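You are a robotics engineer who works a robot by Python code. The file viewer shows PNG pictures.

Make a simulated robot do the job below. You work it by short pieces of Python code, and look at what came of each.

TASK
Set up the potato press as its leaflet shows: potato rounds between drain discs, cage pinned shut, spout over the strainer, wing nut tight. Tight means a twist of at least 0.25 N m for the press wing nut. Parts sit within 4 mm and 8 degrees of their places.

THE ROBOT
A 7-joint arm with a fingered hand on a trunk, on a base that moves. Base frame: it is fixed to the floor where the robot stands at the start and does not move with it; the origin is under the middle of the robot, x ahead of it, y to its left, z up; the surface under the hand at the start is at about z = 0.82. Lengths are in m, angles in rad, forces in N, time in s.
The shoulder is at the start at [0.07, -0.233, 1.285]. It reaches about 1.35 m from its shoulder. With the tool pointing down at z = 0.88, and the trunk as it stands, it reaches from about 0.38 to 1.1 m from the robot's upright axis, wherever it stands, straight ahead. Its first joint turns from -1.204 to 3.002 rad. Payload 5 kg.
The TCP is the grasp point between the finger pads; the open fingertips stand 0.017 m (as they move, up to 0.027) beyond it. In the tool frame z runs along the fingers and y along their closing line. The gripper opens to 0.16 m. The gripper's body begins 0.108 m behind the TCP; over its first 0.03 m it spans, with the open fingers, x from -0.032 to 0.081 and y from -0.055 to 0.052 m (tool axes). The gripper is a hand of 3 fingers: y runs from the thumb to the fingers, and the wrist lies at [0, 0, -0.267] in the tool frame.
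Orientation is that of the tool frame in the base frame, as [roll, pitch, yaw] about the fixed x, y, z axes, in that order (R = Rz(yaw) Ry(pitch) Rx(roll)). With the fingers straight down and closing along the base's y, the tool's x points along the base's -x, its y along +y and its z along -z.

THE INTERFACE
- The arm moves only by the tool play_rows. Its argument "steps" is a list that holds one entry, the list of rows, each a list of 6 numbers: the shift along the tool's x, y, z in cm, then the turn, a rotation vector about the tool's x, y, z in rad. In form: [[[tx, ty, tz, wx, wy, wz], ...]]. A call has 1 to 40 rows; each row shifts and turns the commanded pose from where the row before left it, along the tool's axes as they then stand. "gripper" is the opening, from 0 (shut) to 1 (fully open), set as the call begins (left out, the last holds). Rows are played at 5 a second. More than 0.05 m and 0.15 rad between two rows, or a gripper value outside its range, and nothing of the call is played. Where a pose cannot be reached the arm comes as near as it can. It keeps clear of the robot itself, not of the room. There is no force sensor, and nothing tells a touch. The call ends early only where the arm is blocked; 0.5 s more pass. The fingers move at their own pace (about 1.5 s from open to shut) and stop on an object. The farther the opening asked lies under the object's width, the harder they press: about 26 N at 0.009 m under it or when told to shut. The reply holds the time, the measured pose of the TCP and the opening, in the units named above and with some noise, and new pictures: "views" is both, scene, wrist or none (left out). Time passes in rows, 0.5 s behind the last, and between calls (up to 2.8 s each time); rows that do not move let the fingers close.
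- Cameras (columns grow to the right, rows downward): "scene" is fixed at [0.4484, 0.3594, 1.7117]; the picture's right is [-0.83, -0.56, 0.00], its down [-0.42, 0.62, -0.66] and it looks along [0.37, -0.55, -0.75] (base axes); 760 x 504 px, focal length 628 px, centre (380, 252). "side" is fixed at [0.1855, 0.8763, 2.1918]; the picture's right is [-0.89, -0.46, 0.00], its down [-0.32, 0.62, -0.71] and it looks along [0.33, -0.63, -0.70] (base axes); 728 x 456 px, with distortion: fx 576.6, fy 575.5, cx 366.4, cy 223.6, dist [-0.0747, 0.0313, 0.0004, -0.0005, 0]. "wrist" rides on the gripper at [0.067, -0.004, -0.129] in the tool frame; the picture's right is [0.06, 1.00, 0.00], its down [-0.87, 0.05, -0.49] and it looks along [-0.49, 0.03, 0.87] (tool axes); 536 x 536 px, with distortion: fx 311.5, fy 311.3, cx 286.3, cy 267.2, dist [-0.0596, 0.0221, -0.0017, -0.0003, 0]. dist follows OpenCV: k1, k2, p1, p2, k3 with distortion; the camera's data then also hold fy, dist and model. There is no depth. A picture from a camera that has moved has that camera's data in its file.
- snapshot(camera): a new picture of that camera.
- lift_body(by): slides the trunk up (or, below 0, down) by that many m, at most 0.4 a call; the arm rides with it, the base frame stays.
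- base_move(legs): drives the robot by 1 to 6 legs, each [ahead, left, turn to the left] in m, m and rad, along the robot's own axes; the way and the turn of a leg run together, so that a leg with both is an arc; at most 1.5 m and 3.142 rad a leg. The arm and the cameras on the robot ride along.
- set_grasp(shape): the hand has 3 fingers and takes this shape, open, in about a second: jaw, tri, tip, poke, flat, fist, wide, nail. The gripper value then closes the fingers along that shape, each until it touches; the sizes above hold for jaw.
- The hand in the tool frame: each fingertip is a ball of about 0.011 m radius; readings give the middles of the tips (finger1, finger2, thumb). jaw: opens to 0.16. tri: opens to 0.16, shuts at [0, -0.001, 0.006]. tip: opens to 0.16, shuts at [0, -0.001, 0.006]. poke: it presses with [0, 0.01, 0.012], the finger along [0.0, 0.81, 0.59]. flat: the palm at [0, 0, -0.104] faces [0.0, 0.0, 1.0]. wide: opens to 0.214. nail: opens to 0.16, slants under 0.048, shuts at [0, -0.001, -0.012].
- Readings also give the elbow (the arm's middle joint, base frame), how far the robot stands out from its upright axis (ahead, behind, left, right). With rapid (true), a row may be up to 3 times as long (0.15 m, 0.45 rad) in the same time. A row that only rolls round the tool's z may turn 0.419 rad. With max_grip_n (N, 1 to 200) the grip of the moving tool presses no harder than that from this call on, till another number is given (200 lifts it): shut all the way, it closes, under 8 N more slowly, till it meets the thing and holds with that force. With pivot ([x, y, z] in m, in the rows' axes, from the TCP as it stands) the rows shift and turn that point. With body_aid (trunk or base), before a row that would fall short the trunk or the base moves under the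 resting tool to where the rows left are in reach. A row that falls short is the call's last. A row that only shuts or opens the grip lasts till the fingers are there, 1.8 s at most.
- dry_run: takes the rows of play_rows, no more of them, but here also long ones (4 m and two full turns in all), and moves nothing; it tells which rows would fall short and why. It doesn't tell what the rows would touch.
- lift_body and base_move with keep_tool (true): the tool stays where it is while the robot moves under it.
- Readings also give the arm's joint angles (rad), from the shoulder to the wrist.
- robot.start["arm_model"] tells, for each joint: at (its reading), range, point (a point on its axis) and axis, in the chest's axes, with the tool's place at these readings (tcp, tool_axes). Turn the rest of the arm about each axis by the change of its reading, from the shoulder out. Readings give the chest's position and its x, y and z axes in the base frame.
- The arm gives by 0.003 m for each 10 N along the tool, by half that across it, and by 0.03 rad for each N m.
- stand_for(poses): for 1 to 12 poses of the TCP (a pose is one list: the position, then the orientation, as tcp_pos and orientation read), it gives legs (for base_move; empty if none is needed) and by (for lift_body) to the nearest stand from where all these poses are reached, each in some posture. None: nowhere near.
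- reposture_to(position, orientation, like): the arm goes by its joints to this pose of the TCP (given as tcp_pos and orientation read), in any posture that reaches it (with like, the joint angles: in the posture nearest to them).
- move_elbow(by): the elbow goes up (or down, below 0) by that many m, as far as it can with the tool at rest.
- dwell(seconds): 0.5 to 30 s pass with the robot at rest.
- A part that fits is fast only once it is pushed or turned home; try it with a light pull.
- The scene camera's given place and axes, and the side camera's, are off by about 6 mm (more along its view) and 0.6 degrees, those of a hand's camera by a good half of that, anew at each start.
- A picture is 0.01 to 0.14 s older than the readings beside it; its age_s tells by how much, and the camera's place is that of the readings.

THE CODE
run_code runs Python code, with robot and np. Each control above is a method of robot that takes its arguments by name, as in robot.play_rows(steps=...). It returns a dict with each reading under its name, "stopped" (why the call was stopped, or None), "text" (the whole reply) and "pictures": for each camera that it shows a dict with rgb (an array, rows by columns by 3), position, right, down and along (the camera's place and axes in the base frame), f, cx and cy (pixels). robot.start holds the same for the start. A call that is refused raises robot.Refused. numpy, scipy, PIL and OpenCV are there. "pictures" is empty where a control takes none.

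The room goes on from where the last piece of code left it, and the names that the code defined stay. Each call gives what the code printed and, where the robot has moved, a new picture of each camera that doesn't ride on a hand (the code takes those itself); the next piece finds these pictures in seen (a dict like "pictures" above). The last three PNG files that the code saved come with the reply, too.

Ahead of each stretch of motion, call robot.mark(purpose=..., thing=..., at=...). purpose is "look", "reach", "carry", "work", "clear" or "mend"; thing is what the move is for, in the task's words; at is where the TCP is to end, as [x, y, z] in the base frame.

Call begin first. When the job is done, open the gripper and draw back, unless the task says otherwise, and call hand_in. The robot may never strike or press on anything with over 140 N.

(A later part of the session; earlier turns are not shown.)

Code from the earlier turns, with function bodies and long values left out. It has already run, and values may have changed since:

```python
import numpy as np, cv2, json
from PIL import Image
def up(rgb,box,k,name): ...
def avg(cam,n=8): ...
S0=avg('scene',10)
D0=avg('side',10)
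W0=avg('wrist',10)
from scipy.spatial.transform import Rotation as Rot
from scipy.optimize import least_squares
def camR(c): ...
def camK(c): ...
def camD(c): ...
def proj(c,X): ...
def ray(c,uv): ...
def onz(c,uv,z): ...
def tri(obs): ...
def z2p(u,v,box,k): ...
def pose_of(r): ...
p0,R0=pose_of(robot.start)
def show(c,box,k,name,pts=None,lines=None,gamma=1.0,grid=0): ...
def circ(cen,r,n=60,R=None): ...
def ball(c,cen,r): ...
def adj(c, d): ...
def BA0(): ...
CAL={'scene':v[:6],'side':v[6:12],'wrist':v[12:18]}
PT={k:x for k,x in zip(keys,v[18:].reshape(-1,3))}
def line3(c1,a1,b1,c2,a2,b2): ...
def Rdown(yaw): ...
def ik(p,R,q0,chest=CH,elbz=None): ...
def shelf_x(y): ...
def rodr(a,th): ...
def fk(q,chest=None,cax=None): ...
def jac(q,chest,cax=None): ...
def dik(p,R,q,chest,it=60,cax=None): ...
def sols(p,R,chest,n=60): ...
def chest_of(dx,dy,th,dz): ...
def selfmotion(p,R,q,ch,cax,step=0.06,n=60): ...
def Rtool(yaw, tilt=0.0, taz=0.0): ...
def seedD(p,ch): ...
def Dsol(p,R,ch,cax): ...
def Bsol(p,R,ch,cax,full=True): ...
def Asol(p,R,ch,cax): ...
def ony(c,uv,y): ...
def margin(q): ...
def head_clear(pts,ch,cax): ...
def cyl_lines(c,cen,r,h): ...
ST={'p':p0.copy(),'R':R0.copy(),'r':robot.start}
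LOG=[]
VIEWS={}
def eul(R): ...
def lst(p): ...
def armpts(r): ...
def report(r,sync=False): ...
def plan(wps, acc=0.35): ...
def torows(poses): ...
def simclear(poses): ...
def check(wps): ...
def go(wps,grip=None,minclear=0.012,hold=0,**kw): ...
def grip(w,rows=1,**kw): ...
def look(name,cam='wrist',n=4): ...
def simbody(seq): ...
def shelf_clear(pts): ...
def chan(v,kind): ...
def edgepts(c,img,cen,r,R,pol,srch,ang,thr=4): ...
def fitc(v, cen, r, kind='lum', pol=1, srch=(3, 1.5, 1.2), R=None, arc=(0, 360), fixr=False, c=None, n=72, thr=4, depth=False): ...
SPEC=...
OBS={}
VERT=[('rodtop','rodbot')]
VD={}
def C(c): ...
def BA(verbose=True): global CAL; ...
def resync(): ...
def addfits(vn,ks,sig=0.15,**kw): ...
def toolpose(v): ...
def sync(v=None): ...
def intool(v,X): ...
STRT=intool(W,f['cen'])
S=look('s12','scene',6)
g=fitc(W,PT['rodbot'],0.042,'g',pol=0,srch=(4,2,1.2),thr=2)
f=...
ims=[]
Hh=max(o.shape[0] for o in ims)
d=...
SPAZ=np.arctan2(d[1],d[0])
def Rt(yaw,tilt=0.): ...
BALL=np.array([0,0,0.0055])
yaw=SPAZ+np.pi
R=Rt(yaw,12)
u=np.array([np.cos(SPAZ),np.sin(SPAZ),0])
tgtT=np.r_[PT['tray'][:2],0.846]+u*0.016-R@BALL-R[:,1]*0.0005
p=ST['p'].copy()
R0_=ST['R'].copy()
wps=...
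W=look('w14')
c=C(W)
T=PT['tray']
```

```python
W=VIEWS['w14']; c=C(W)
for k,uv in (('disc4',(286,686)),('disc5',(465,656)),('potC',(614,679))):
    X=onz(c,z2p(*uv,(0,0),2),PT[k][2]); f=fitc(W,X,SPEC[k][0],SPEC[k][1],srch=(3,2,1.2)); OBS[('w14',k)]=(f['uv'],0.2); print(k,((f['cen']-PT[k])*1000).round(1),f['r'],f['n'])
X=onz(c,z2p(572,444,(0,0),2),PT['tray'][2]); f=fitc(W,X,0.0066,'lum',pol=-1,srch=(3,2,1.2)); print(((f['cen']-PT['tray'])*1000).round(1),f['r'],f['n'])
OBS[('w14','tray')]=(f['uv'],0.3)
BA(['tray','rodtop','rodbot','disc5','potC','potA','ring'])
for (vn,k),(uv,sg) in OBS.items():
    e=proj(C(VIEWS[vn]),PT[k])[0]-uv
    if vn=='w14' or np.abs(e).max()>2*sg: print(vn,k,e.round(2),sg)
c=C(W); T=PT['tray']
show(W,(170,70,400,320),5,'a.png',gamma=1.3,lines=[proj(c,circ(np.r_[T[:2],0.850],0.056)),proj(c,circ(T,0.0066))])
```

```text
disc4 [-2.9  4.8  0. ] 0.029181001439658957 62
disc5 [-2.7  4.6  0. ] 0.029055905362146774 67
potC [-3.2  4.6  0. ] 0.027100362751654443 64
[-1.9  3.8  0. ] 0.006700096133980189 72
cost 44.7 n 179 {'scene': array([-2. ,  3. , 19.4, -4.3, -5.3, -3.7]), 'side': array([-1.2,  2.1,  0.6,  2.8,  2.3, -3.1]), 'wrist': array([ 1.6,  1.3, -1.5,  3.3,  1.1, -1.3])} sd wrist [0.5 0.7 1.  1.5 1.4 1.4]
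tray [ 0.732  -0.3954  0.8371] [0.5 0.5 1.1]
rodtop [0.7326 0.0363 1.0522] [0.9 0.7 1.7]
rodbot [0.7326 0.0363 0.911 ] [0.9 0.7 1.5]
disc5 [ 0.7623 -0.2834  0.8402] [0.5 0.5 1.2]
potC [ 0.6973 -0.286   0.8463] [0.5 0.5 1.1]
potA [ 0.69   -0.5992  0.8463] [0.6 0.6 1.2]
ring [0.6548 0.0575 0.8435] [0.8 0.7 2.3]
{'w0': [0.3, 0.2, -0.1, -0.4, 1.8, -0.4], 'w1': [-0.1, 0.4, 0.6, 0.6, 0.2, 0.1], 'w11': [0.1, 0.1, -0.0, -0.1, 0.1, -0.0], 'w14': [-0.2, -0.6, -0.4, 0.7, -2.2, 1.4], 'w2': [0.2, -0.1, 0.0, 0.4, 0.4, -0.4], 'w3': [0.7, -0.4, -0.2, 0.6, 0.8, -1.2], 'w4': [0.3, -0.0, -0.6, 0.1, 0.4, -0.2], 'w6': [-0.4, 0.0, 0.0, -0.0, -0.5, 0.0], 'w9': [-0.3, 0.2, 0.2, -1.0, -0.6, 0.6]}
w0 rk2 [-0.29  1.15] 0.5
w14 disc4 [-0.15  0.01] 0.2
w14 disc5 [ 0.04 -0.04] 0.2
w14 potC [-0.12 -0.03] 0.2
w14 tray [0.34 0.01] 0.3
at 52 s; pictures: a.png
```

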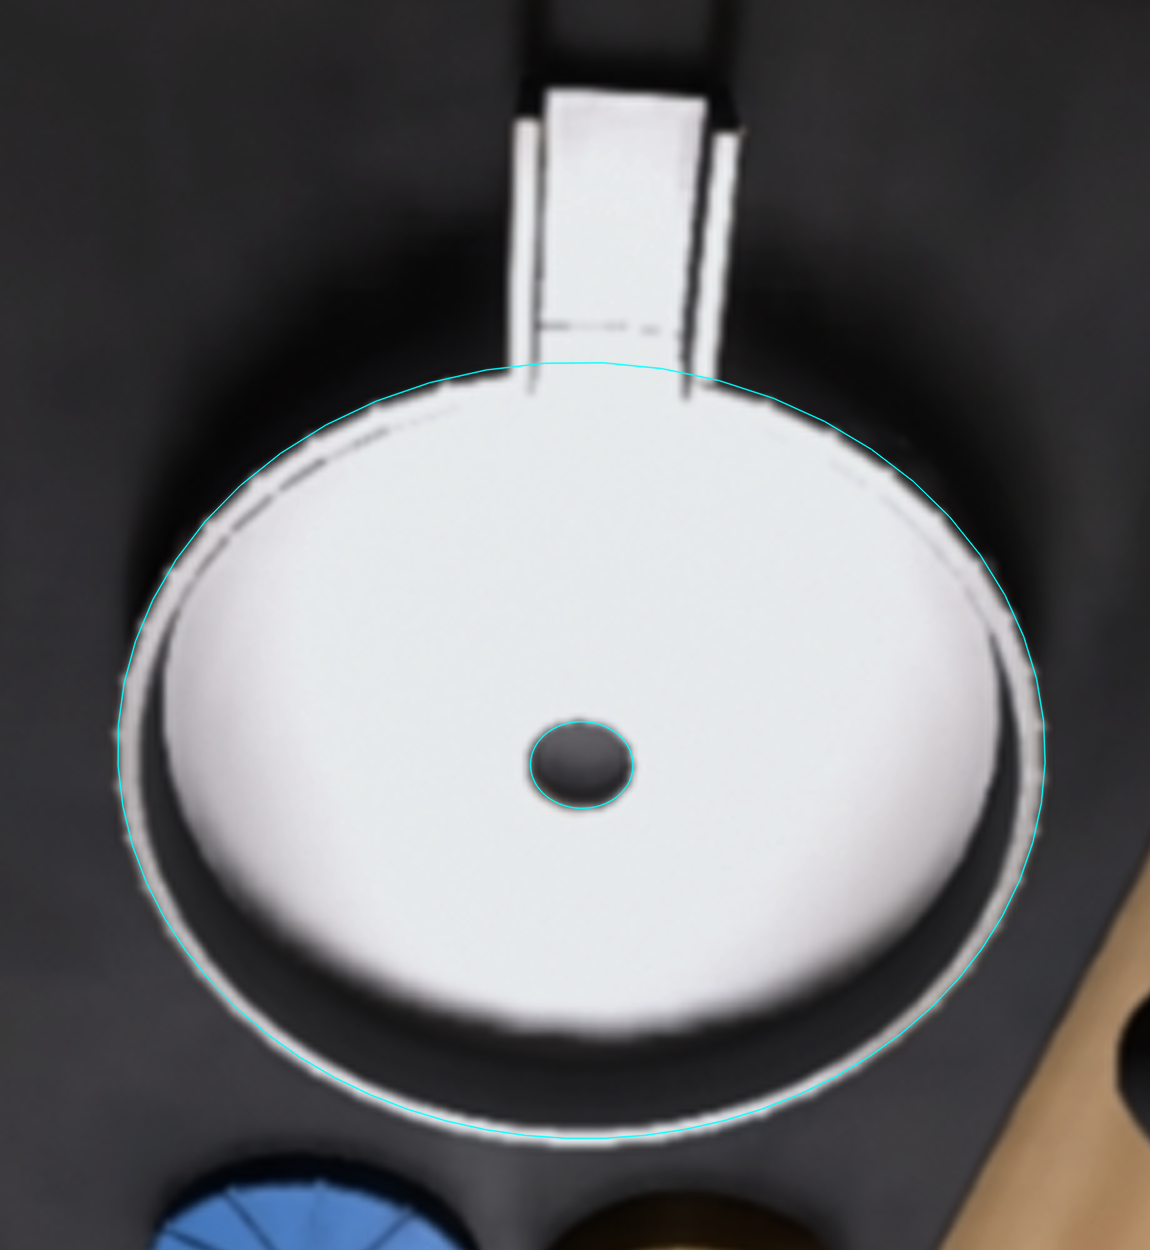

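```python
a=onz(c,[z2p(515,118,(170,70),5),z2p(741,132,(170,70),5)],0.849); d=a.mean(0)-PT['tray']; SPAZ=np.arctan2(d[1],d[0]); print(np.degrees(SPAZ))
f=fitc(W,np.r_[T[:2],0.852],0.0555,'lum',arc=(-60,240),srch=(3,2,1.2),depth=True); print(f['cen'],f['n'],f['rms'])
sync(W); R=ST['R'].copy(); u=np.array([np.cos(SPAZ),np.sin(SPAZ),0])
tgtT=np.r_[PT['tray'][:2],0.847]+u*0.016-R@BALL-R[:,1]*0.0005; print(tgtT,ST['p'])
robot.mark(purpose='reach',thing='tray',at=lst(tgtT))
go([(tgtT+[0,0,0.02],R,0.015,0.01),(tgtT,R,0.008)])
W=look('w15'); f=fitc(W,PT['tray'],0.0067,'lum',pol=-1,srch=(5,2,1.2)); print('hole',f['cen'],f['r'],intool(W,f['cen']))
grip(0.08,max_grip_n=20)
W=look('w16'); f=fitc(W,PT['tray'],0.0067,'lum',pol=-1,srch=(7,3,1.2)); print('hole',f['cen'],f['r'],intool(W,f['cen']))
show(W,(0,0,536,536),2,'a.png',gamma=0.8)
```

```text
-84.92383412931845
[ 0.7322 -0.3956  0.8519] 56 0.19662251417146148
[ 0.734  -0.4125  0.8524] [ 0.7382 -0.4144  0.8922]
5 rows; clear (np.float64(0.142), np.float64(0.142), array([ 2.44,  0.56, -2.22,  1.97, -0.96,  0.73, -0.56]), np.float64(0.0))
t 53.7 tcp [ 0.7304 -0.4097  0.8544] err mm [-3.6  2.8  2. ] rot [-3.  6.  7.] w 0.1177 stop None
   q [2.428, 0.564, -2.201, 1.97, -0.988, 0.726, -0.574] elb [0.3559, -0.7008, 1.3047] chest z 0.945 shelf 0.164 tips [[0.0141, 0.0688, 0.0058], [-0.0147, 0.0687, 0.0076], [-0.0003, -0.0707, 0.0049]]
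hole [ 0.7313 -0.3954  0.8371] 0.006744816629259579 [-0.0103 -0.0023  0.0198]
t 54.6 tcp [ 0.7303 -0.4095  0.8544] err mm [-3.7  3.   2. ] rot [-4. 10.  7.] w 0.1037 stop None
   q [2.428, 0.56, -2.203, 1.969, -0.99, 0.73, -0.576] elb [0.3571, -0.6942, 1.3008] chest z 0.9449 shelf 0.163 tips [[0.0148, 0.0589, 0.0058], [-0.015, 0.0646, 0.0069], [0.0001, -0.0641, 0.006]]
hole [ 0.7319 -0.3966  0.8371] 0.006719273504677724 [-0.0089 -0.0029  0.0195]
at 55 s; pictures: scene, side, a.png
```

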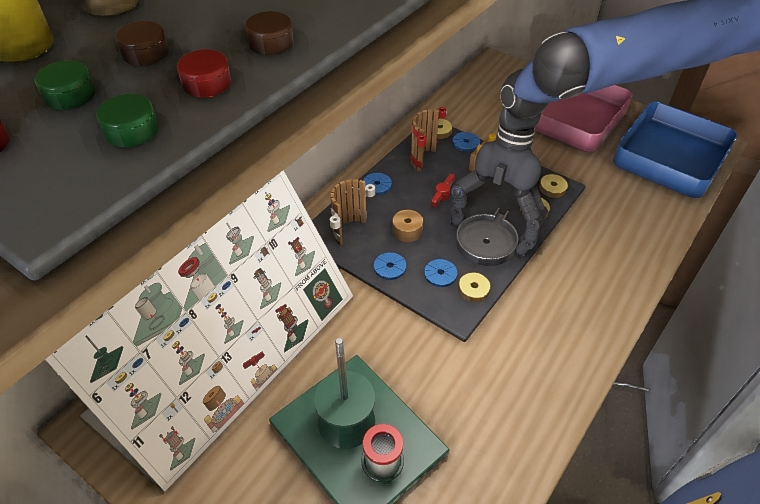

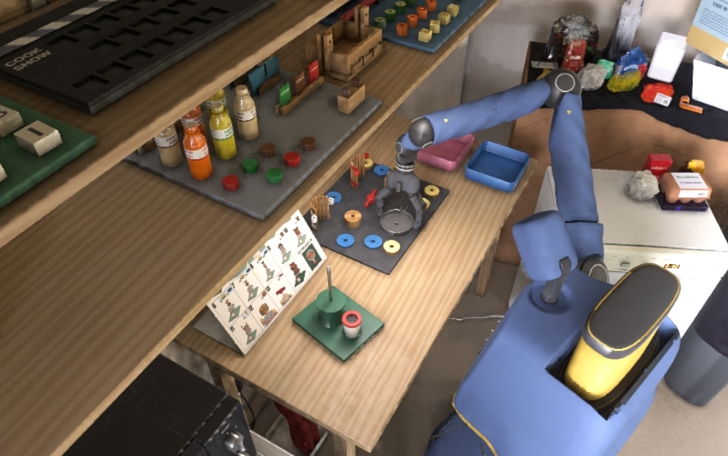

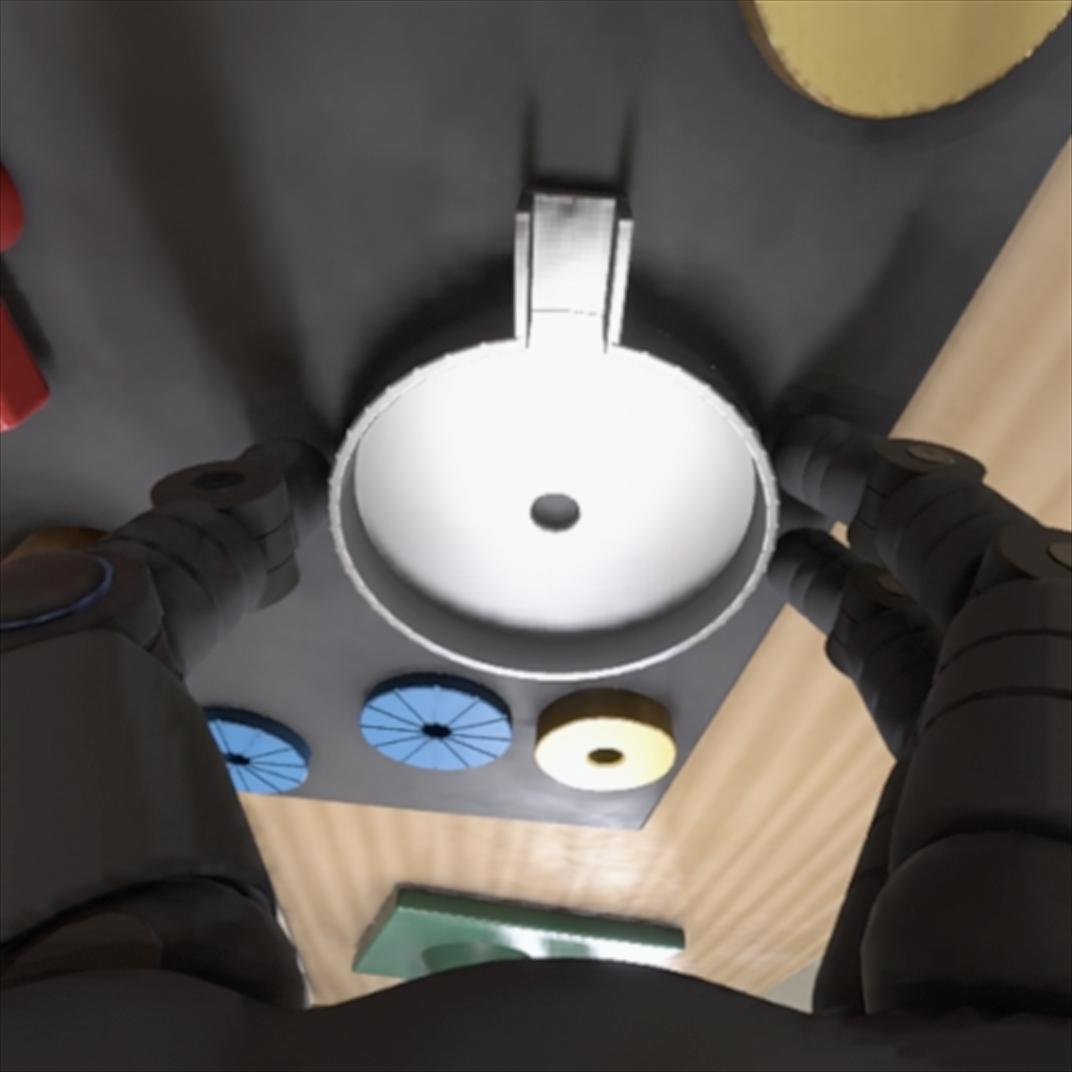

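```python
W0['read']=robot.start
for vn,v in VIEWS.items():
    if v['name']=='wrist':
        p,R=pose_of(v['read']); print(vn,((v['position']-p)@R*1000).round(1),(Rot.from_matrix((camR(v)@R)@(camR(W0)@R0).T).as_rotvec()*1000).round(1),v['age_s'])
r=robot.snapshot(camera='wrist'); print(r.keys())
for r,pc,Rc in LOG:
    p,R=pose_of(r); q=np.array(r['joint angles']); f=fk(q,np.array(r['chest position']),np.array(r['chest axes']))
    print(r['clock'],((p-pc)*1000).round(1),'fk-read',((f[0]-p)*1000).round(1),r['chest position'],r['robot x, y, heading'])
```

```text
w1 [  68.4   -3.2 -129.6] [ 1.9 -0.9 -2.1] 0.125
w2 [  67.3   -3.3 -128.4] [-0.4 -2.3 -2.8] 0.104
w0 [  68.    -4.9 -128.3] [0. 0. 0.] 0.125
w3 [  68.1   -4.4 -129. ] [-0.6 -0.9 -3.9] 0.109
w4 [  67.4   -4.2 -128.9] [ 2.3 -2.6 -0.3] 0.123
w5 [  67.4   -4.  -128.9] [ 2.3 -2.1  0.1] 0.12
w6 [  68.4   -3.7 -130.4] [ 1.3 -1.1 -2.8] 0.113
w7 [  69.5   -2.  -128.4] [ 2.4  0.4 -3.4] 0.111
w8 [  68.1   -3.3 -128.1] [ 1.5 -1.3 -4.3] 0.109
w9 [  68.    -4.1 -129. ] [-0.2 -1.9 -2.7] 0.1
w10 [  69.    -4.1 -129.8] [-0.1 -1.6 -3.9] 0.112
w11 [  69.    -4.4 -127.8] [ 1.1 -2.4 -4.5] 0.103
w12 [  68.6   -4.5 -129.3] [ 0.9 -3.1 -3.9] 0.118
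w13 [  68.5   -4.7 -129.4] [ 0.6 -3.9 -4.1] 0.115
w14 [  65.5   -1.7 -128.8] [ 0.6 -1.6 -5.7] 0.123
w15 [  67.3   -3.9 -128.3] [ 2.6 -0.7 -2.9] 0.121
w16 [  68.9   -4.4 -128.2] [ 2.4 -0.9 -3.9] 0.119
dict_keys(['stopped', 'text', 'taken', 'pictures'])
11.3 [-0.1 -1.2 -0.1] fk-read [-2.8  6.1  3.5] [0.0035, -0.0052, 1.2838] [0.0005, 0.0021, 0.001]
17.1 [-1.  -0.1 -0.4] fk-read [-2.4  7.1  2.8] [0.0029, -0.0034, 0.9441] [0.0005, 0.0021, 0.001]
21.1 [-0.5 -4.9  1.7] fk-read [-0.   7.3  1.5] [0.1414, -0.0876, 0.9449] [0.1389, -0.0825, -0.338]
23.5 [ 0.5  2.2 -1.7] fk-read [-1.6  7.9  0.8] [0.1427, -0.0857, 0.943] [0.1388, -0.0824, -0.338]
25.0 [-0.8 -0.1 -0.1] fk-read [0.5 7.6 1.2] [0.1428, -0.0858, 0.9429] [0.1388, -0.0824, -0.338]
26.5 [-0.5  0.  -0.2] fk-read [0.4 7.6 0.2] [0.1429, -0.0858, 0.9429] [0.1388, -0.0824, -0.338]
30.4 [ 2.5 -1.1 -2. ] fk-read [-0.3  7.2  1.3] [0.1428, -0.0853, 0.9448] [0.1388, -0.0823, -0.338]
31.7 [ 0.9 -1.   0.5] fk-read [-0.9  7.5 -0.1] [0.1429, -0.0854, 0.9448] [0.1388, -0.0824, -0.338]
32.9 [ 0.3 -0.2 -0.1] fk-read [-0.2  7.1  0.1] [0.1428, -0.0853, 0.9448] [0.1388, -0.0823, -0.338]
37.5 [-2.8 -1.  -2.6] fk-read [-0.4  6.   4.3] [0.1421, -0.0891, 0.944] [0.1388, -0.0824, -0.338]
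39.1 [ 1.  -0.1  0.8] fk-read [-0.1  7.   4.7] [0.1422, -0.0893, 0.944] [0.1388, -0.0824, -0.338]
40.2 [ 0.8 -0.2  0.8] fk-read [-0.7  7.7  4.2] [0.1422, -0.0892, 0.944] [0.1388, -0.0824, -0.338]
45.1 [4.7 0.3 1.3] fk-read [-1.6  8.3 -0.4] [0.1425, -0.0849, 0.9447] [0.1388, -0.0824, -0.338]
46.3 [-2.1  0.3  0.1] fk-read [-1.4  6.7 -0.6] [0.1418, -0.0858, 0.944] [0.1388, -0.0824, -0.338]
47.5 [-2.1  0.2  0.2] fk-read [-1.5  6.8 -0.7] [0.1418, -0.0858, 0.944] [0.1388, -0.0824, -0.338]
52.4 [ 2.3 -0.5  1. ] fk-read [-2.3  8.1  2.7] [0.1414, -0.0877, 0.945] [0.1388, -0.0824, -0.338]
53.7 [-3.6  2.8  2. ] fk-read [0.4 6.4 2.5] [0.1414, -0.0878, 0.945] [0.1388, -0.0824, -0.338]
54.6 [-3.7  3.   2. ] fk-read [-0.4  6.6  1.8] [0.1413, -0.0876, 0.9449] [0.1388, -0.0824, -0.338]
at 55 s; pictures: none, as the robot has not moved
```

```python
rest=['w0','w4','w5','w8','w9','w10','w12','w13','w15','w16','w3']
CT=np.mean([(VIEWS[v]['position']-pose_of(VIEWS[v]['read'])[0])@pose_of(VIEWS[v]['read'])[1] for v in rest],0)
CR=Rot.from_matrix([camR(VIEWS[v])@pose_of(VIEWS[v]['read'])[1] for v in rest]).mean().as_matrix(); print(CT,CR)
def toolpose(v):
    R=camR(v).T@CR; p=v['position']-R@CT; d=VD.get(id(v))
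    if d is None: return p,R
    a=adj(v,CAL['wrist']); b=C(v); dR=camR(b).T@camR(a)
    return b['position']+dR@(p-a['position']),dR@R
def sync(v): ST['p']=toolpose(v)[0].copy()
def Rz(a): return Rot.from_euler('z',a).as_matrix()
W=VIEWS['w16']; f=fitc(W,PT['tray'],0.0067,'lum',pol=-1,srch=(7,3,1.2)); HT=intool(W,f['cen']); pT,RT_=toolpose(W); print(HT,pT)
NT=RT_.T@np.array([0,0,1.]); c=C(W)
a=onz(c,[z2p(516,212,(0,0),2),z2p(633,219,(0,0),2)],0.849); d=a.mean(0)-f['cen']; SPAZ=np.arctan2(d[1],d[0]); CUPAZ=np.arctan2(*(PT['ring']-PT['rodbot'])[1::-1]); print(np.degrees([SPAZ,CUPAZ]))
ST['p'][:2]=pT[:2]
R=Rz(CUPAZ-SPAZ-2*np.pi)@ST['R']; hov=PT['rodtop']+[0,0,0.0035+0.006]-R@HT; p=ST['p'].copy(); print(hov)
R1=Rz(-0.25)@ST['R']; R2=Rz(0.2)@R
wps=[(p+[0,0,0.05],ST['R'],0.015,0.03),([0.64,-0.12,1.085],R2,0.04,0.06),(hov+[-0.005,-0.005,0.008],R,0.025,0.006),(hov,R,0.006)]
check(wps)
robot.mark(purpose='carry',thing='tray',at=lst(hov))
go(wps)
W=look('w17'); S=look('s17','scene',6); p,R=toolpose(W); print(p,ST['p'])
f=fitc(W,p+R@HT,0.0067,'lum',pol=0,srch=(5,2,1.2)); print('hole',f['cen'],f['r'],f['n'],intool(W,f['cen']),'rod',PT['rodtop'])
c=C(W); show(W,(130,70,430,400),3,'a.png',gamma=0.9,lines=[proj(c,circ(PT['rodtop'],0.004))])
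c=C(S); show(S,(270,260,420,400),7,'b.png',gamma=0.7,lines=[proj(c,circ(f['cen'],0.0067))])
```

```text
[ 0.0681 -0.0042 -0.1288] [[ 0.0628  0.998   0.0003]
 [-0.8688  0.0548 -0.4921]
 [-0.4912  0.0307  0.8705]]
[-0.0094 -0.0026  0.019 ] [ 0.7306 -0.4099  0.8538]
[-85.4021 164.8003]
[0.7206 0.0422 1.0784]
27 rows; clear (np.float64(0.033), np.float64(0.032), array([ 2.65, -0.12, -1.69,  1.6 , -1.26,  0.85,  1.74]), np.float64(0.0))
every row is in reach
fingertips at the last pose, as now bent (base frame): [[0.722, 0.103, 1.068], [0.752, 0.1, 1.073], [0.705, -0.02, 1.072]]
27 rows; clear (np.float64(0.033), np.float64(0.032), array([ 2.65, -0.12, -1.69,  1.6 , -1.26,  0.85,  1.74]), np.float64(0.0))
t 60.4 tcp [0.7207 0.0424 1.0764] err mm [ 0.1  0.2 -2. ] rot [-4.  1.  7.] w 0.0987 stop None
   q [2.646, -0.117, -1.681, 1.602, -1.272, 0.845, 1.73] elb [0.4126, -0.3186, 1.433] chest z 0.9449 shelf 0.038 tips [[0.0146, 0.0557, 0.0071], [-0.0156, 0.062, 0.0073], [0.0005, -0.064, 0.0051]]
[0.7196 0.0419 1.0756] [0.7206 0.0422 1.0784]
hole [0.7309 0.0382 1.059 ] 0.005068876193718927 49 [-0.0081 -0.0006  0.0187] rod [0.7326 0.0363 1.0522]
at 60 s; pictures: scene, side, a.png, b.png
```

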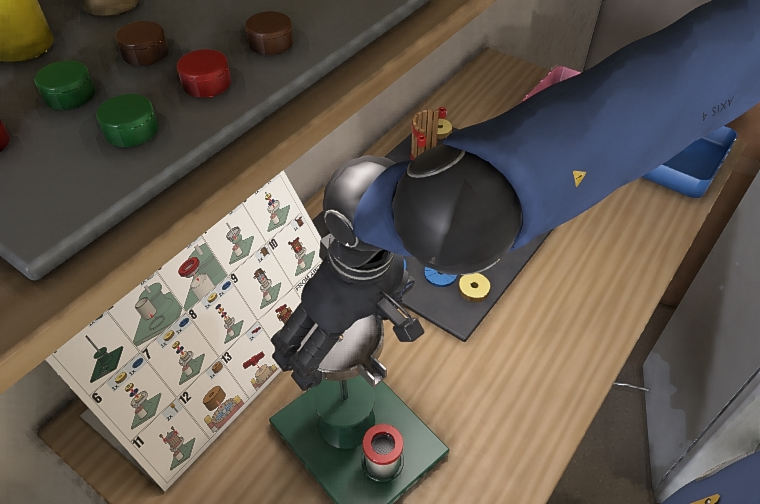

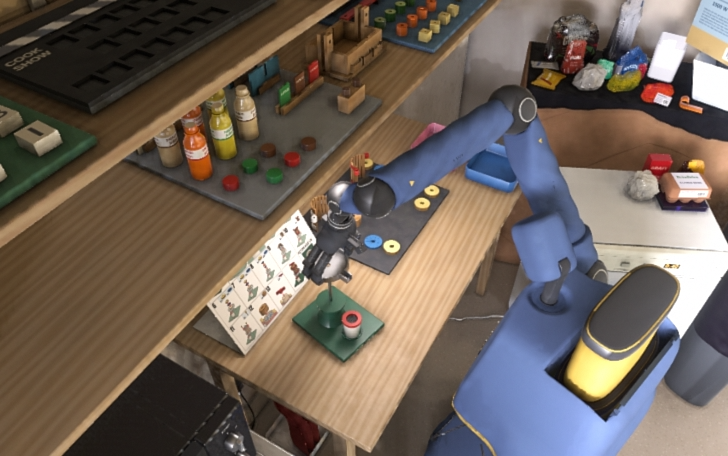

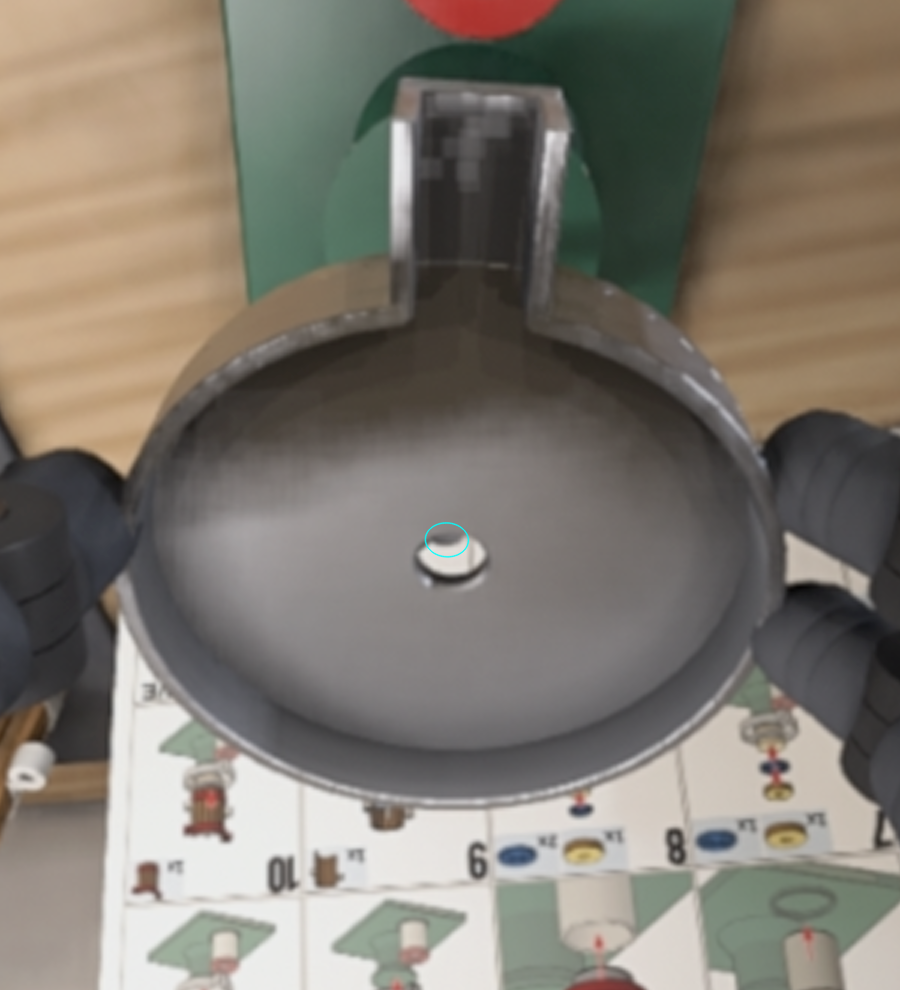

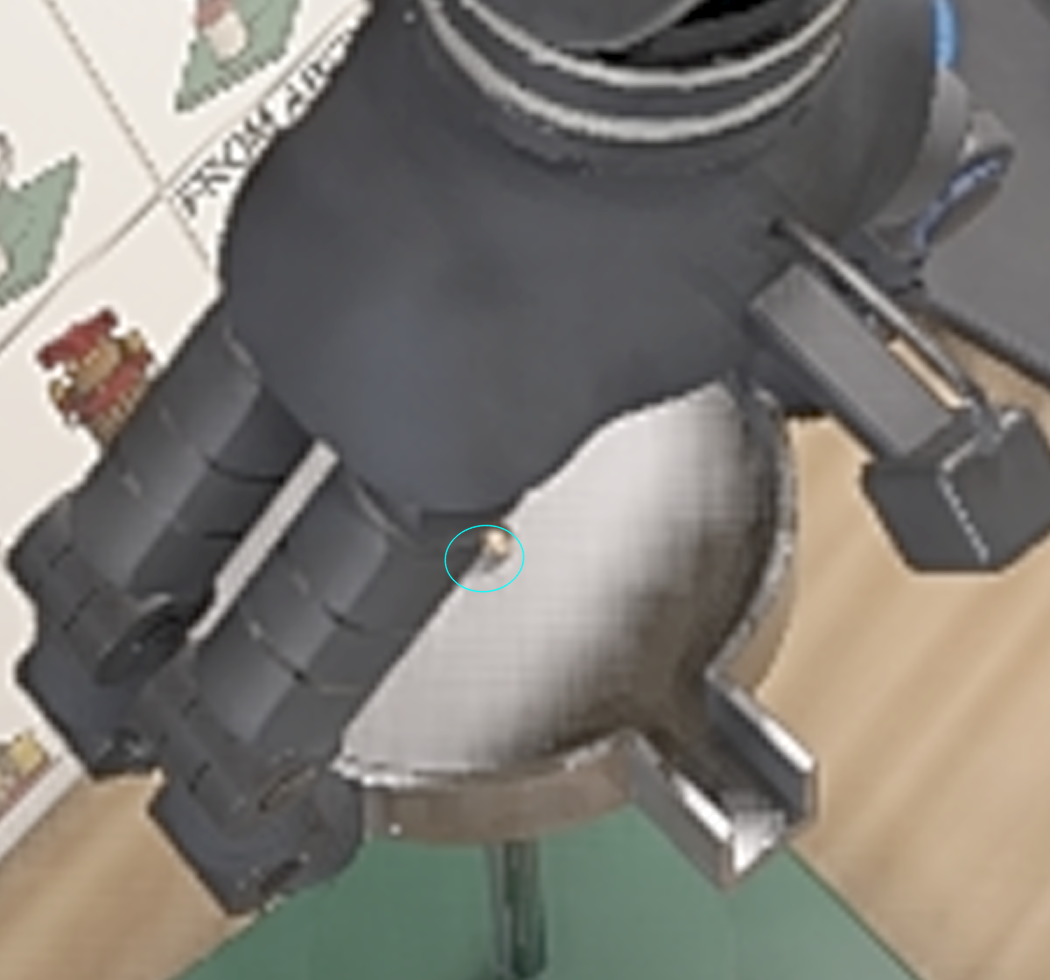

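```python
def fit5(v,cen,r,R,kind='lum',pol=0,srch=(3,2,1.2),arc=(0,360),n=90,thr=3,c=None,tprior=0.2):
    c=C(v) if c is None else c; img=chan(v,kind); cen=np.array(cen,float); R=np.array(R)
    arcs=arc if isinstance(arc[0],(tuple,list)) else [arc]
    ang=np.concatenate([np.radians(np.arange(a,b,360/n)) for a,b in arcs]); d0=np.c_[np.cos(ang),np.sin(ang),0*ang]
    for sr in srch:
        E,N,ok,gm=edgepts(c,img,cen,r,R,pol,sr,ang,thr)
        un=lambda x:(cen+x[:3]*1e-3,R@Rot.from_rotvec([x[3]*0.01,x[4]*0.01,0]).as_matrix())
        def res(x):
            ce,Rr=un(x); return np.r_[((proj(c,ce+r*d0[ok]@Rr.T)-E[ok])*N[ok]).sum(1),x[:3]*1e-3,x[3:]*0.01*tprior]
        s=least_squares(res,np.zeros(5),loss='cauchy',f_scale=0.3); cen,R=un(s.x)
    e=s.fun[:-5]
    return dict(cen=cen,R=R,r=r,nrm=R[:,2],rms=float(np.median(np.abs(e))),n=int((np.abs(e)<0.6).sum()),tot=len(ang))
W=VIEWS['w17']; c=C(W); p,R=toolpose(W)
h0=p+R@(HT+[0,0.002,0])
f5=fit5(W,h0+[0,0,0.0148],0.0555,np.eye(3),arc=(-115,85),srch=(4,2,1.2)); print(f5)
W16=VIEWS['w16']; g5=fit5(W16,np.r_[0.7319,-0.3966,0.852],0.0555,np.eye(3),arc=(-15,195),srch=(4,2,1.2)); print(g5,intool(W16,g5['cen']),intool(W,f5['cen']))
a=show(W,(255,232,305,282),16,None,gamma=0.8,grid=10)
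b=show(W,(255,232,305,282),16,None,gamma=0.8,lines=[proj(c,circ(PT['rodtop'],0.004)),proj(c,circ(h0,0.0066)),proj(c,circ(h0-[0,0,0.0035],0.0066))])
Image.fromarray(np.hstack([a,b])).save('a.png')
show(W,(150,70,410,360),4,'b.png',gamma=0.8,lines=[proj(c,circ(f5['cen'],0.0555,R=f5['R']))])
c=C(S0); show(S0,(325,330,355,380),20,'c.png',gamma=1.2,lines=[proj(c,circ(PT['rodtop'],0.004))])
```

```text
{'cen': array([0.7326, 0.0379, 1.0739]), 'R': array([[ 0.9999, -0.0003,  0.0165],
       [-0.    ,  0.9999,  0.0167],
       [-0.0165, -0.0167,  0.9997]]), 'r': 0.0555, 'nrm': array([0.0165, 0.0167, 0.9997]), 'rms': 0.08099788919566889, 'n': 41, 'tot': 50}
{'cen': array([ 0.7317, -0.3972,  0.8516]), 'R': array([[ 1.    ,  0.    , -0.0034],
       [-0.    ,  1.    , -0.0088],
       [ 0.0034,  0.0088,  1.    ]]), 'r': 0.0555, 'nrm': array([-0.0034, -0.0088,  1.    ]), 'rms': 0.11195078476576115, 'n': 51, 'tot': 53} [-0.0118 -0.0021  0.0047] [-0.0129 -0.0006  0.0045]
at 60 s; pictures: a.png, b.png, c.png
```

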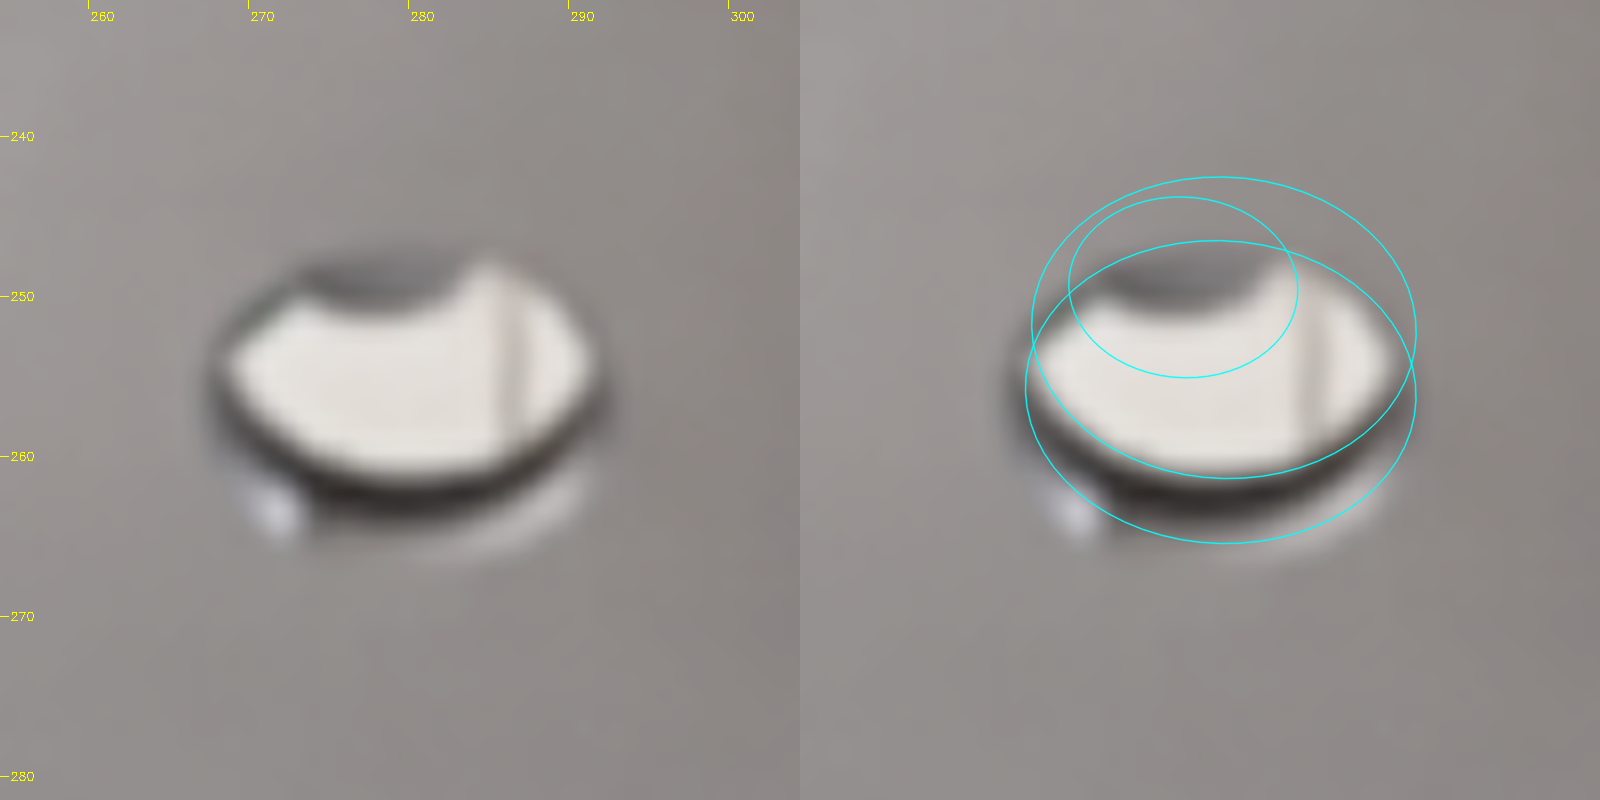

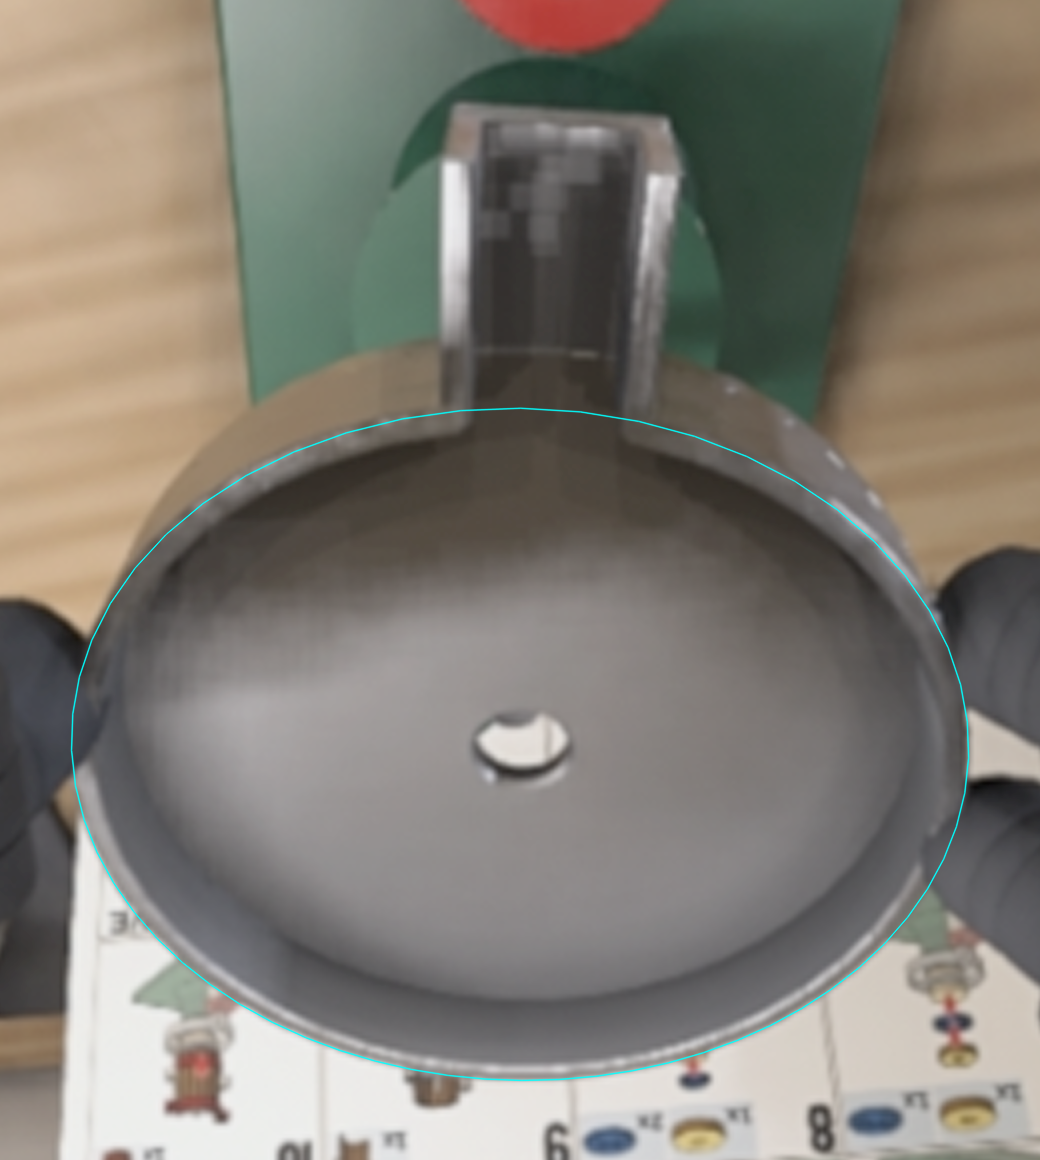

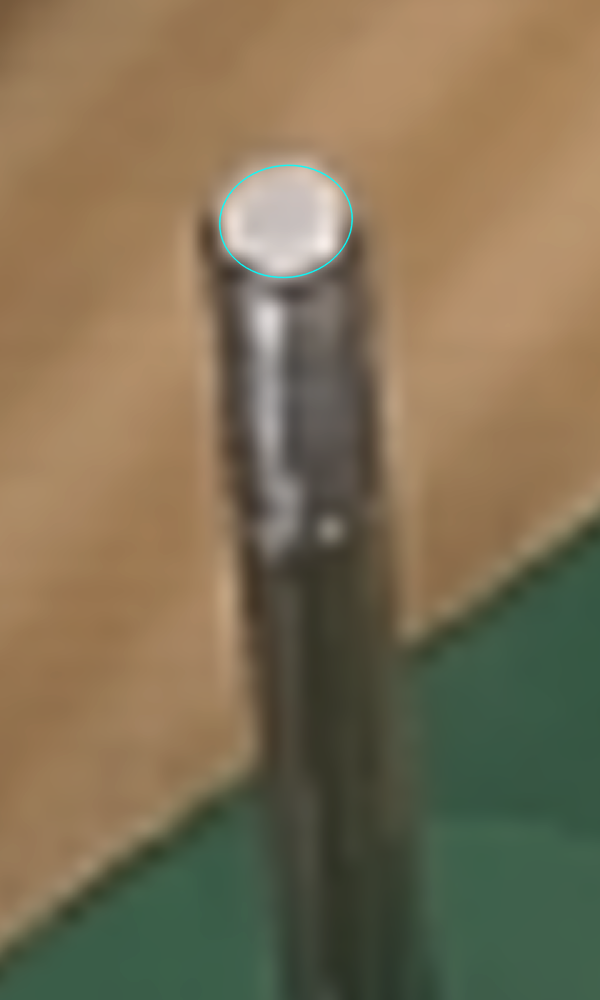

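```python
W=VIEWS['w17']; c=C(W)
PT['strset']=np.r_[PT['ring'][:2],0.9005]
S=VIEWS['s17']
fs=fitc(S,PT['strset'],0.0274,'red',srch=(3,2,1.2),arc=(-130,30)); print('strainer scene',fs['cen'],fs['r'],fs['n'])
f13=fitc(VIEWS['w13'],PT['strset'],0.0274,'red',srch=(3,2,1.2),arc=(-100,70)); print('strainer w13',f13['cen'],f13['r'],f13['n'])
f=fitc(W,PT['strset'],0.0274,'red',srch=(3,2,1.2)); print('strainer w17',f['cen'],f['r'],f['n'])
g=fitc(W,PT['rodbot'],0.042,'g',pol=0,arc=((80,140),(195,250)),srch=(3,2,1.2),thr=2,fixr=True,n=120); print('ped',g['cen'],g['n'])
for vn in ('w6','w11','w13'):
    g2=fitc(VIEWS[vn],PT['rodbot'],0.042,'g',pol=0,srch=(3,2,1.2),thr=2); print(vn,g2['cen'],g2['r'])
show(W,(200,0,380,190),6,'a.png',gamma=0.7,lines=[proj(c,circ(PT['strset'],0.0274)),proj(c,circ(PT['rodbot'],0.042))])
v=VIEWS['w11']; c=C(v); show(v,(230,320,330,490),6,'b.png',gamma=0.7,lines=[proj(c,[PT['rodbot']+o,PT['rodtop']+o]) for o in (np.array([0.26,0.965,0])*0.005,np.array([0.26,0.965,0])*-0.005)])
c=C(D0); show(D0,(315,258,345,305),20,'c.png',gamma=1.2,lines=[proj(c,circ(PT['rodtop'],0.004))])
for vn in ('s0','d0'):
    f=fitc(VIEWS[vn],PT['rodtop'],0.0037,'blue',srch=(1.5,1.2),n=24); print(vn,f['cen'],f['r'],f['uv'],OBS[(vn,'rodtop')])
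```

```text
strainer scene [0.6543 0.0573 0.9005] 0.027192031072736378 32
strainer w13 [0.6543 0.0575 0.9005] 0.02704841795904758 34
strainer w17 [0.6527 0.0574 0.9005] 0.026915484220639142 66
ped [0.7312 0.0362 0.911 ] 29
w6 [0.7326 0.0363 0.911 ] 0.041739798477900956
w11 [0.7326 0.0363 0.911 ] 0.041704741270121304
w13 [0.7322 0.0364 0.911 ] 0.04188185790938167
s0 [0.7329 0.0362 1.0522] 0.003922711837628665 [338.659  340.4078] (array([338.75  , 340.4167]), 0.5)
d0 [0.7332 0.0366 1.0522] 0.003328364377620642 [327.9724 266.5252] (array([328.4, 266.8]), 0.5)
at 60 s; pictures: a.png, b.png, c.png
```

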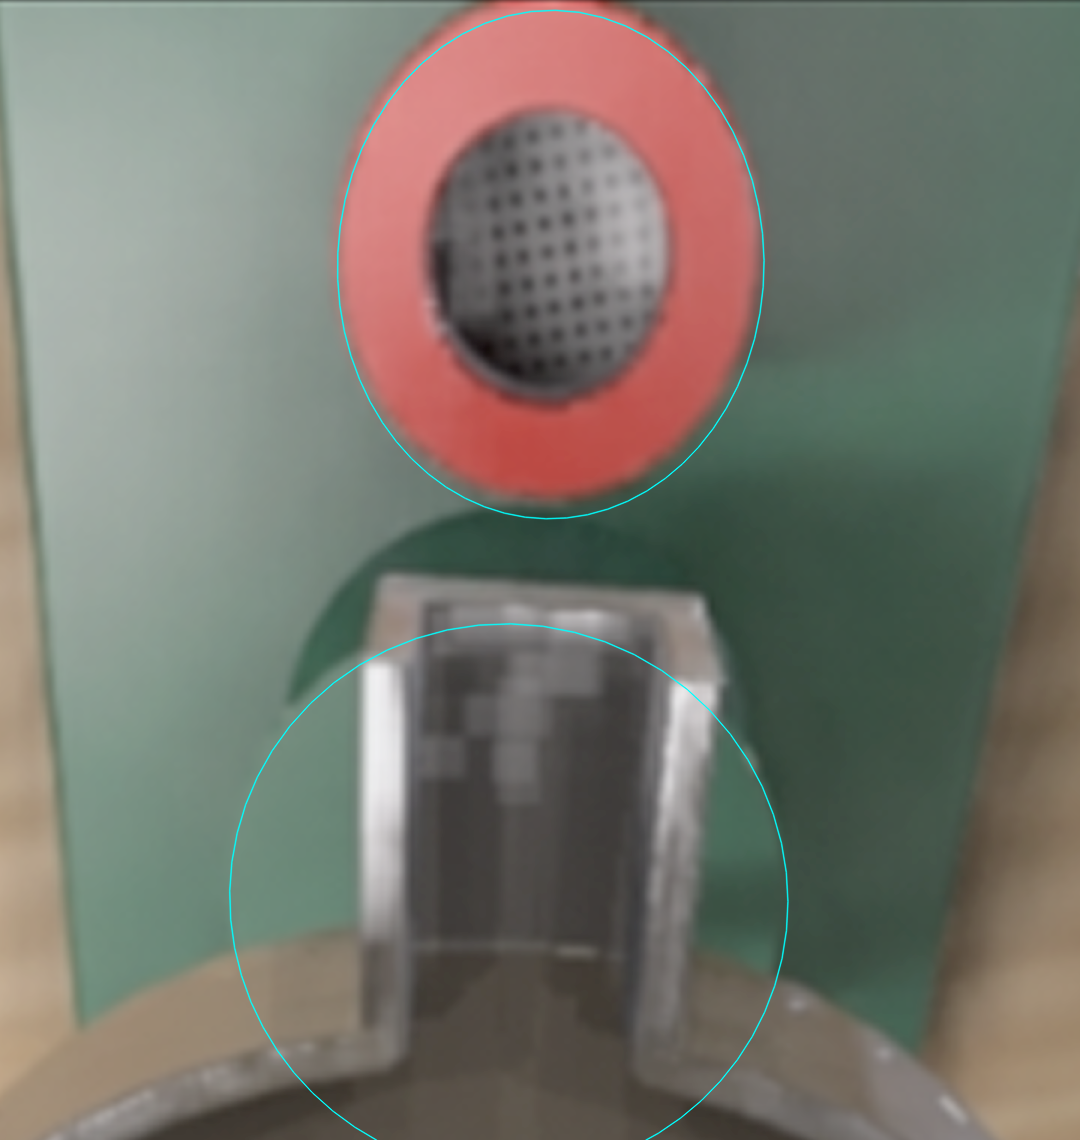

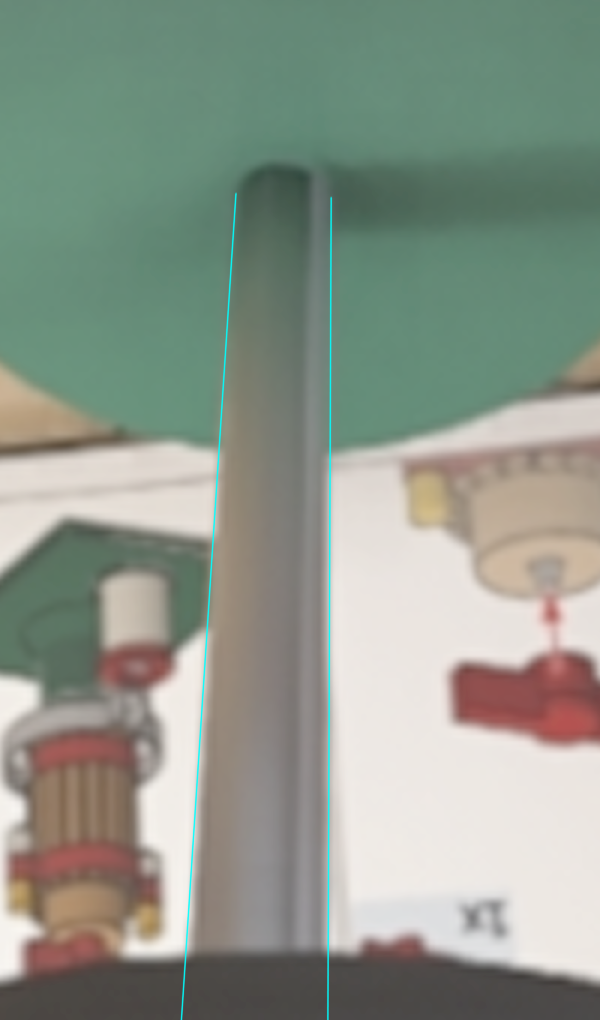

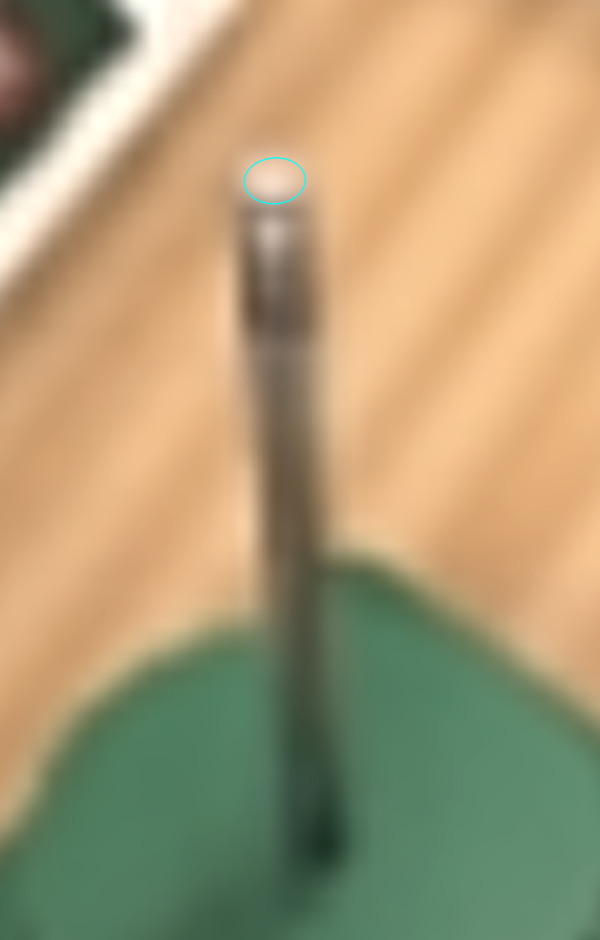

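```python
W=VIEWS['w17']
for vn,kw in (('s17',dict(arc=(-130,30))),('w13',dict(arc=(-100,70))),('w17',{})):
    OBS[(vn,'strset')]=(fitc(VIEWS[vn],PT['strset'],0.0271,'red',srch=(3,2,1.2),**kw)['uv'],0.35)
OBS[('w17','rodbot')]=(g['uv'],0.4); OBS[('w13','rodbot')]=(fitc(VIEWS['w13'],PT['rodbot'],0.042,'g',pol=0,srch=(3,2,1.2),thr=2)['uv'],0.25)
OBS[('s0','rodtop')]=(np.array([338.66,340.41]),0.2); OBS[('d0','rodtop')]=(np.array([328.1,266.6]),0.3)
OBS[('w17','rodtop')]=(np.array([278.0,245.9]),0.8); VERT.append(('strset','ring'))
BA(['rodtop','rodbot','strset','disc5'])
p,R=toolpose(W); c=C(W)
f5=fit5(W,p+R@np.array([-0.0129,-0.0006,0.0045]),0.0555,np.eye(3),arc=(-115,85),srch=(3,2,1.2)); hb=f5['cen']-f5['nrm']*0.018; print('hole bottom',hb,f5['nrm'],'rod',PT['rodtop'],proj(c,PT['rodtop']))
HB=intool(W,hb); NT=R.T@f5['nrm']; sync(W); d=PT['rodtop']-hb; print(d)
p=ST['p'].copy(); R=ST['R']
robot.mark(purpose='carry',thing='tray',at=lst(p+d+[0,0,-0.01]))
go([(p+[d[0],d[1],d[2]*0.3],R,0.003,0.0005),(p+d+[0,0,-0.009],R,0.004)],hold=1)
W=look('w18'); p,R=toolpose(W); c=C(W); print(p,ST['p'])
f5=fit5(W,p+R@(HB+NT*0.018),0.0555,np.eye(3),arc=(-115,85),srch=(3,2,1.2)); hb=f5['cen']-f5['nrm']*0.018; print('hole bottom',hb,f5['nrm'],intool(W,hb),HB)
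a=show(W,(255,232,305,282),16,None,gamma=0.8,grid=10)
b=show(W,(255,232,305,282),16,None,gamma=0.8,lines=[proj(c,circ(PT['rodtop'],0.004)),proj(c,circ(hb+[0,0,0.0035],0.0066))])
Image.fromarray(np.hstack([a,b])).save('a.png')
```

```text
cost 48.1 n 190 {'scene': array([-1.7,  4. , 20.1, -3.6, -5.5, -4.1]), 'side': array([-0.5,  3.3,  1.7,  3.3,  1.9, -3.4]), 'wrist': array([ 1.6,  1.2, -1.2,  3.4,  1.3, -1.5])} sd wrist [0.5 0.7 1.  1.5 1.4 1.3]
rodtop [0.7326 0.0362 1.0515] [0.8 0.6 1.4]
rodbot [0.7325 0.0362 0.9105] [0.8 0.6 1.4]
strset [0.6541 0.0575 0.9008] [0.7 0.6 1.8]
disc5 [ 0.7622 -0.2833  0.84  ] [0.5 0.5 1.1]
{'w0': [0.3, 0.2, -0.0, -0.3, 1.7, -0.7], 'w1': [-0.1, 0.3, 0.6, 0.6, 0.2, 0.1], 'w11': [0.0, -0.1, 0.0, 0.1, 0.0, -0.0], 'w13': [-0.1, -0.0, -0.1, -0.0, -0.1, 0.1], 'w14': [-0.3, -0.6, -0.4, 0.7, -2.2, 1.3], 'w17': [0.2, 0.9, 0.2, -0.9, 0.3, 0.3], 'w2': [0.2, -0.1, 0.0, 0.5, 0.3, -0.4], 'w3': [0.7, -0.5, -0.3, 0.7, 0.8, -1.2], 'w4': [0.3, -0.2, -0.6, 0.1, 0.3, -0.2], 'w6': [-0.5, -0.2, -0.1, 0.2, -0.5, 0.2], 'w9': [-0.3, 0.1, 0.2, -0.9, -0.4, 0.5]}
hole bottom [0.7333 0.0376 1.0562] [0.0154 0.0172 0.9997] rod [0.7326 0.0362 1.0515] [[277.8795 246.7673]]
[-0.0008 -0.0014 -0.0048]
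4 rows; clear (np.float64(0.04), np.float64(0.038), array([ 2.62, -0.11, -1.67,  1.63, -1.26,  0.82,  1.77]), np.float64(0.0))
t 61.5 tcp [0.7187 0.0402 1.0624] err mm [-1.1 -0.4 -0. ] rot [-4.  1.  7.] w 0.0987 stop None
   q [2.632, -0.108, -1.681, 1.634, -1.251, 0.822, 1.761] elb [0.4171, -0.3263, 1.4293] chest z 0.9453 shelf 0.05 tips [[0.0146, 0.0557, 0.0071], [-0.0156, 0.062, 0.0073], [0.0005, -0.064, 0.0051]]
[0.7193 0.0393 1.0617] [0.7198 0.0406 1.0624]
hole bottom [0.734  0.0343 1.0411] [0.0282 0.0047 0.9996] [-0.0108 -0.001   0.0234] [-0.009  -0.0009  0.0223]
at 62 s; pictures: scene, side, a.png
```

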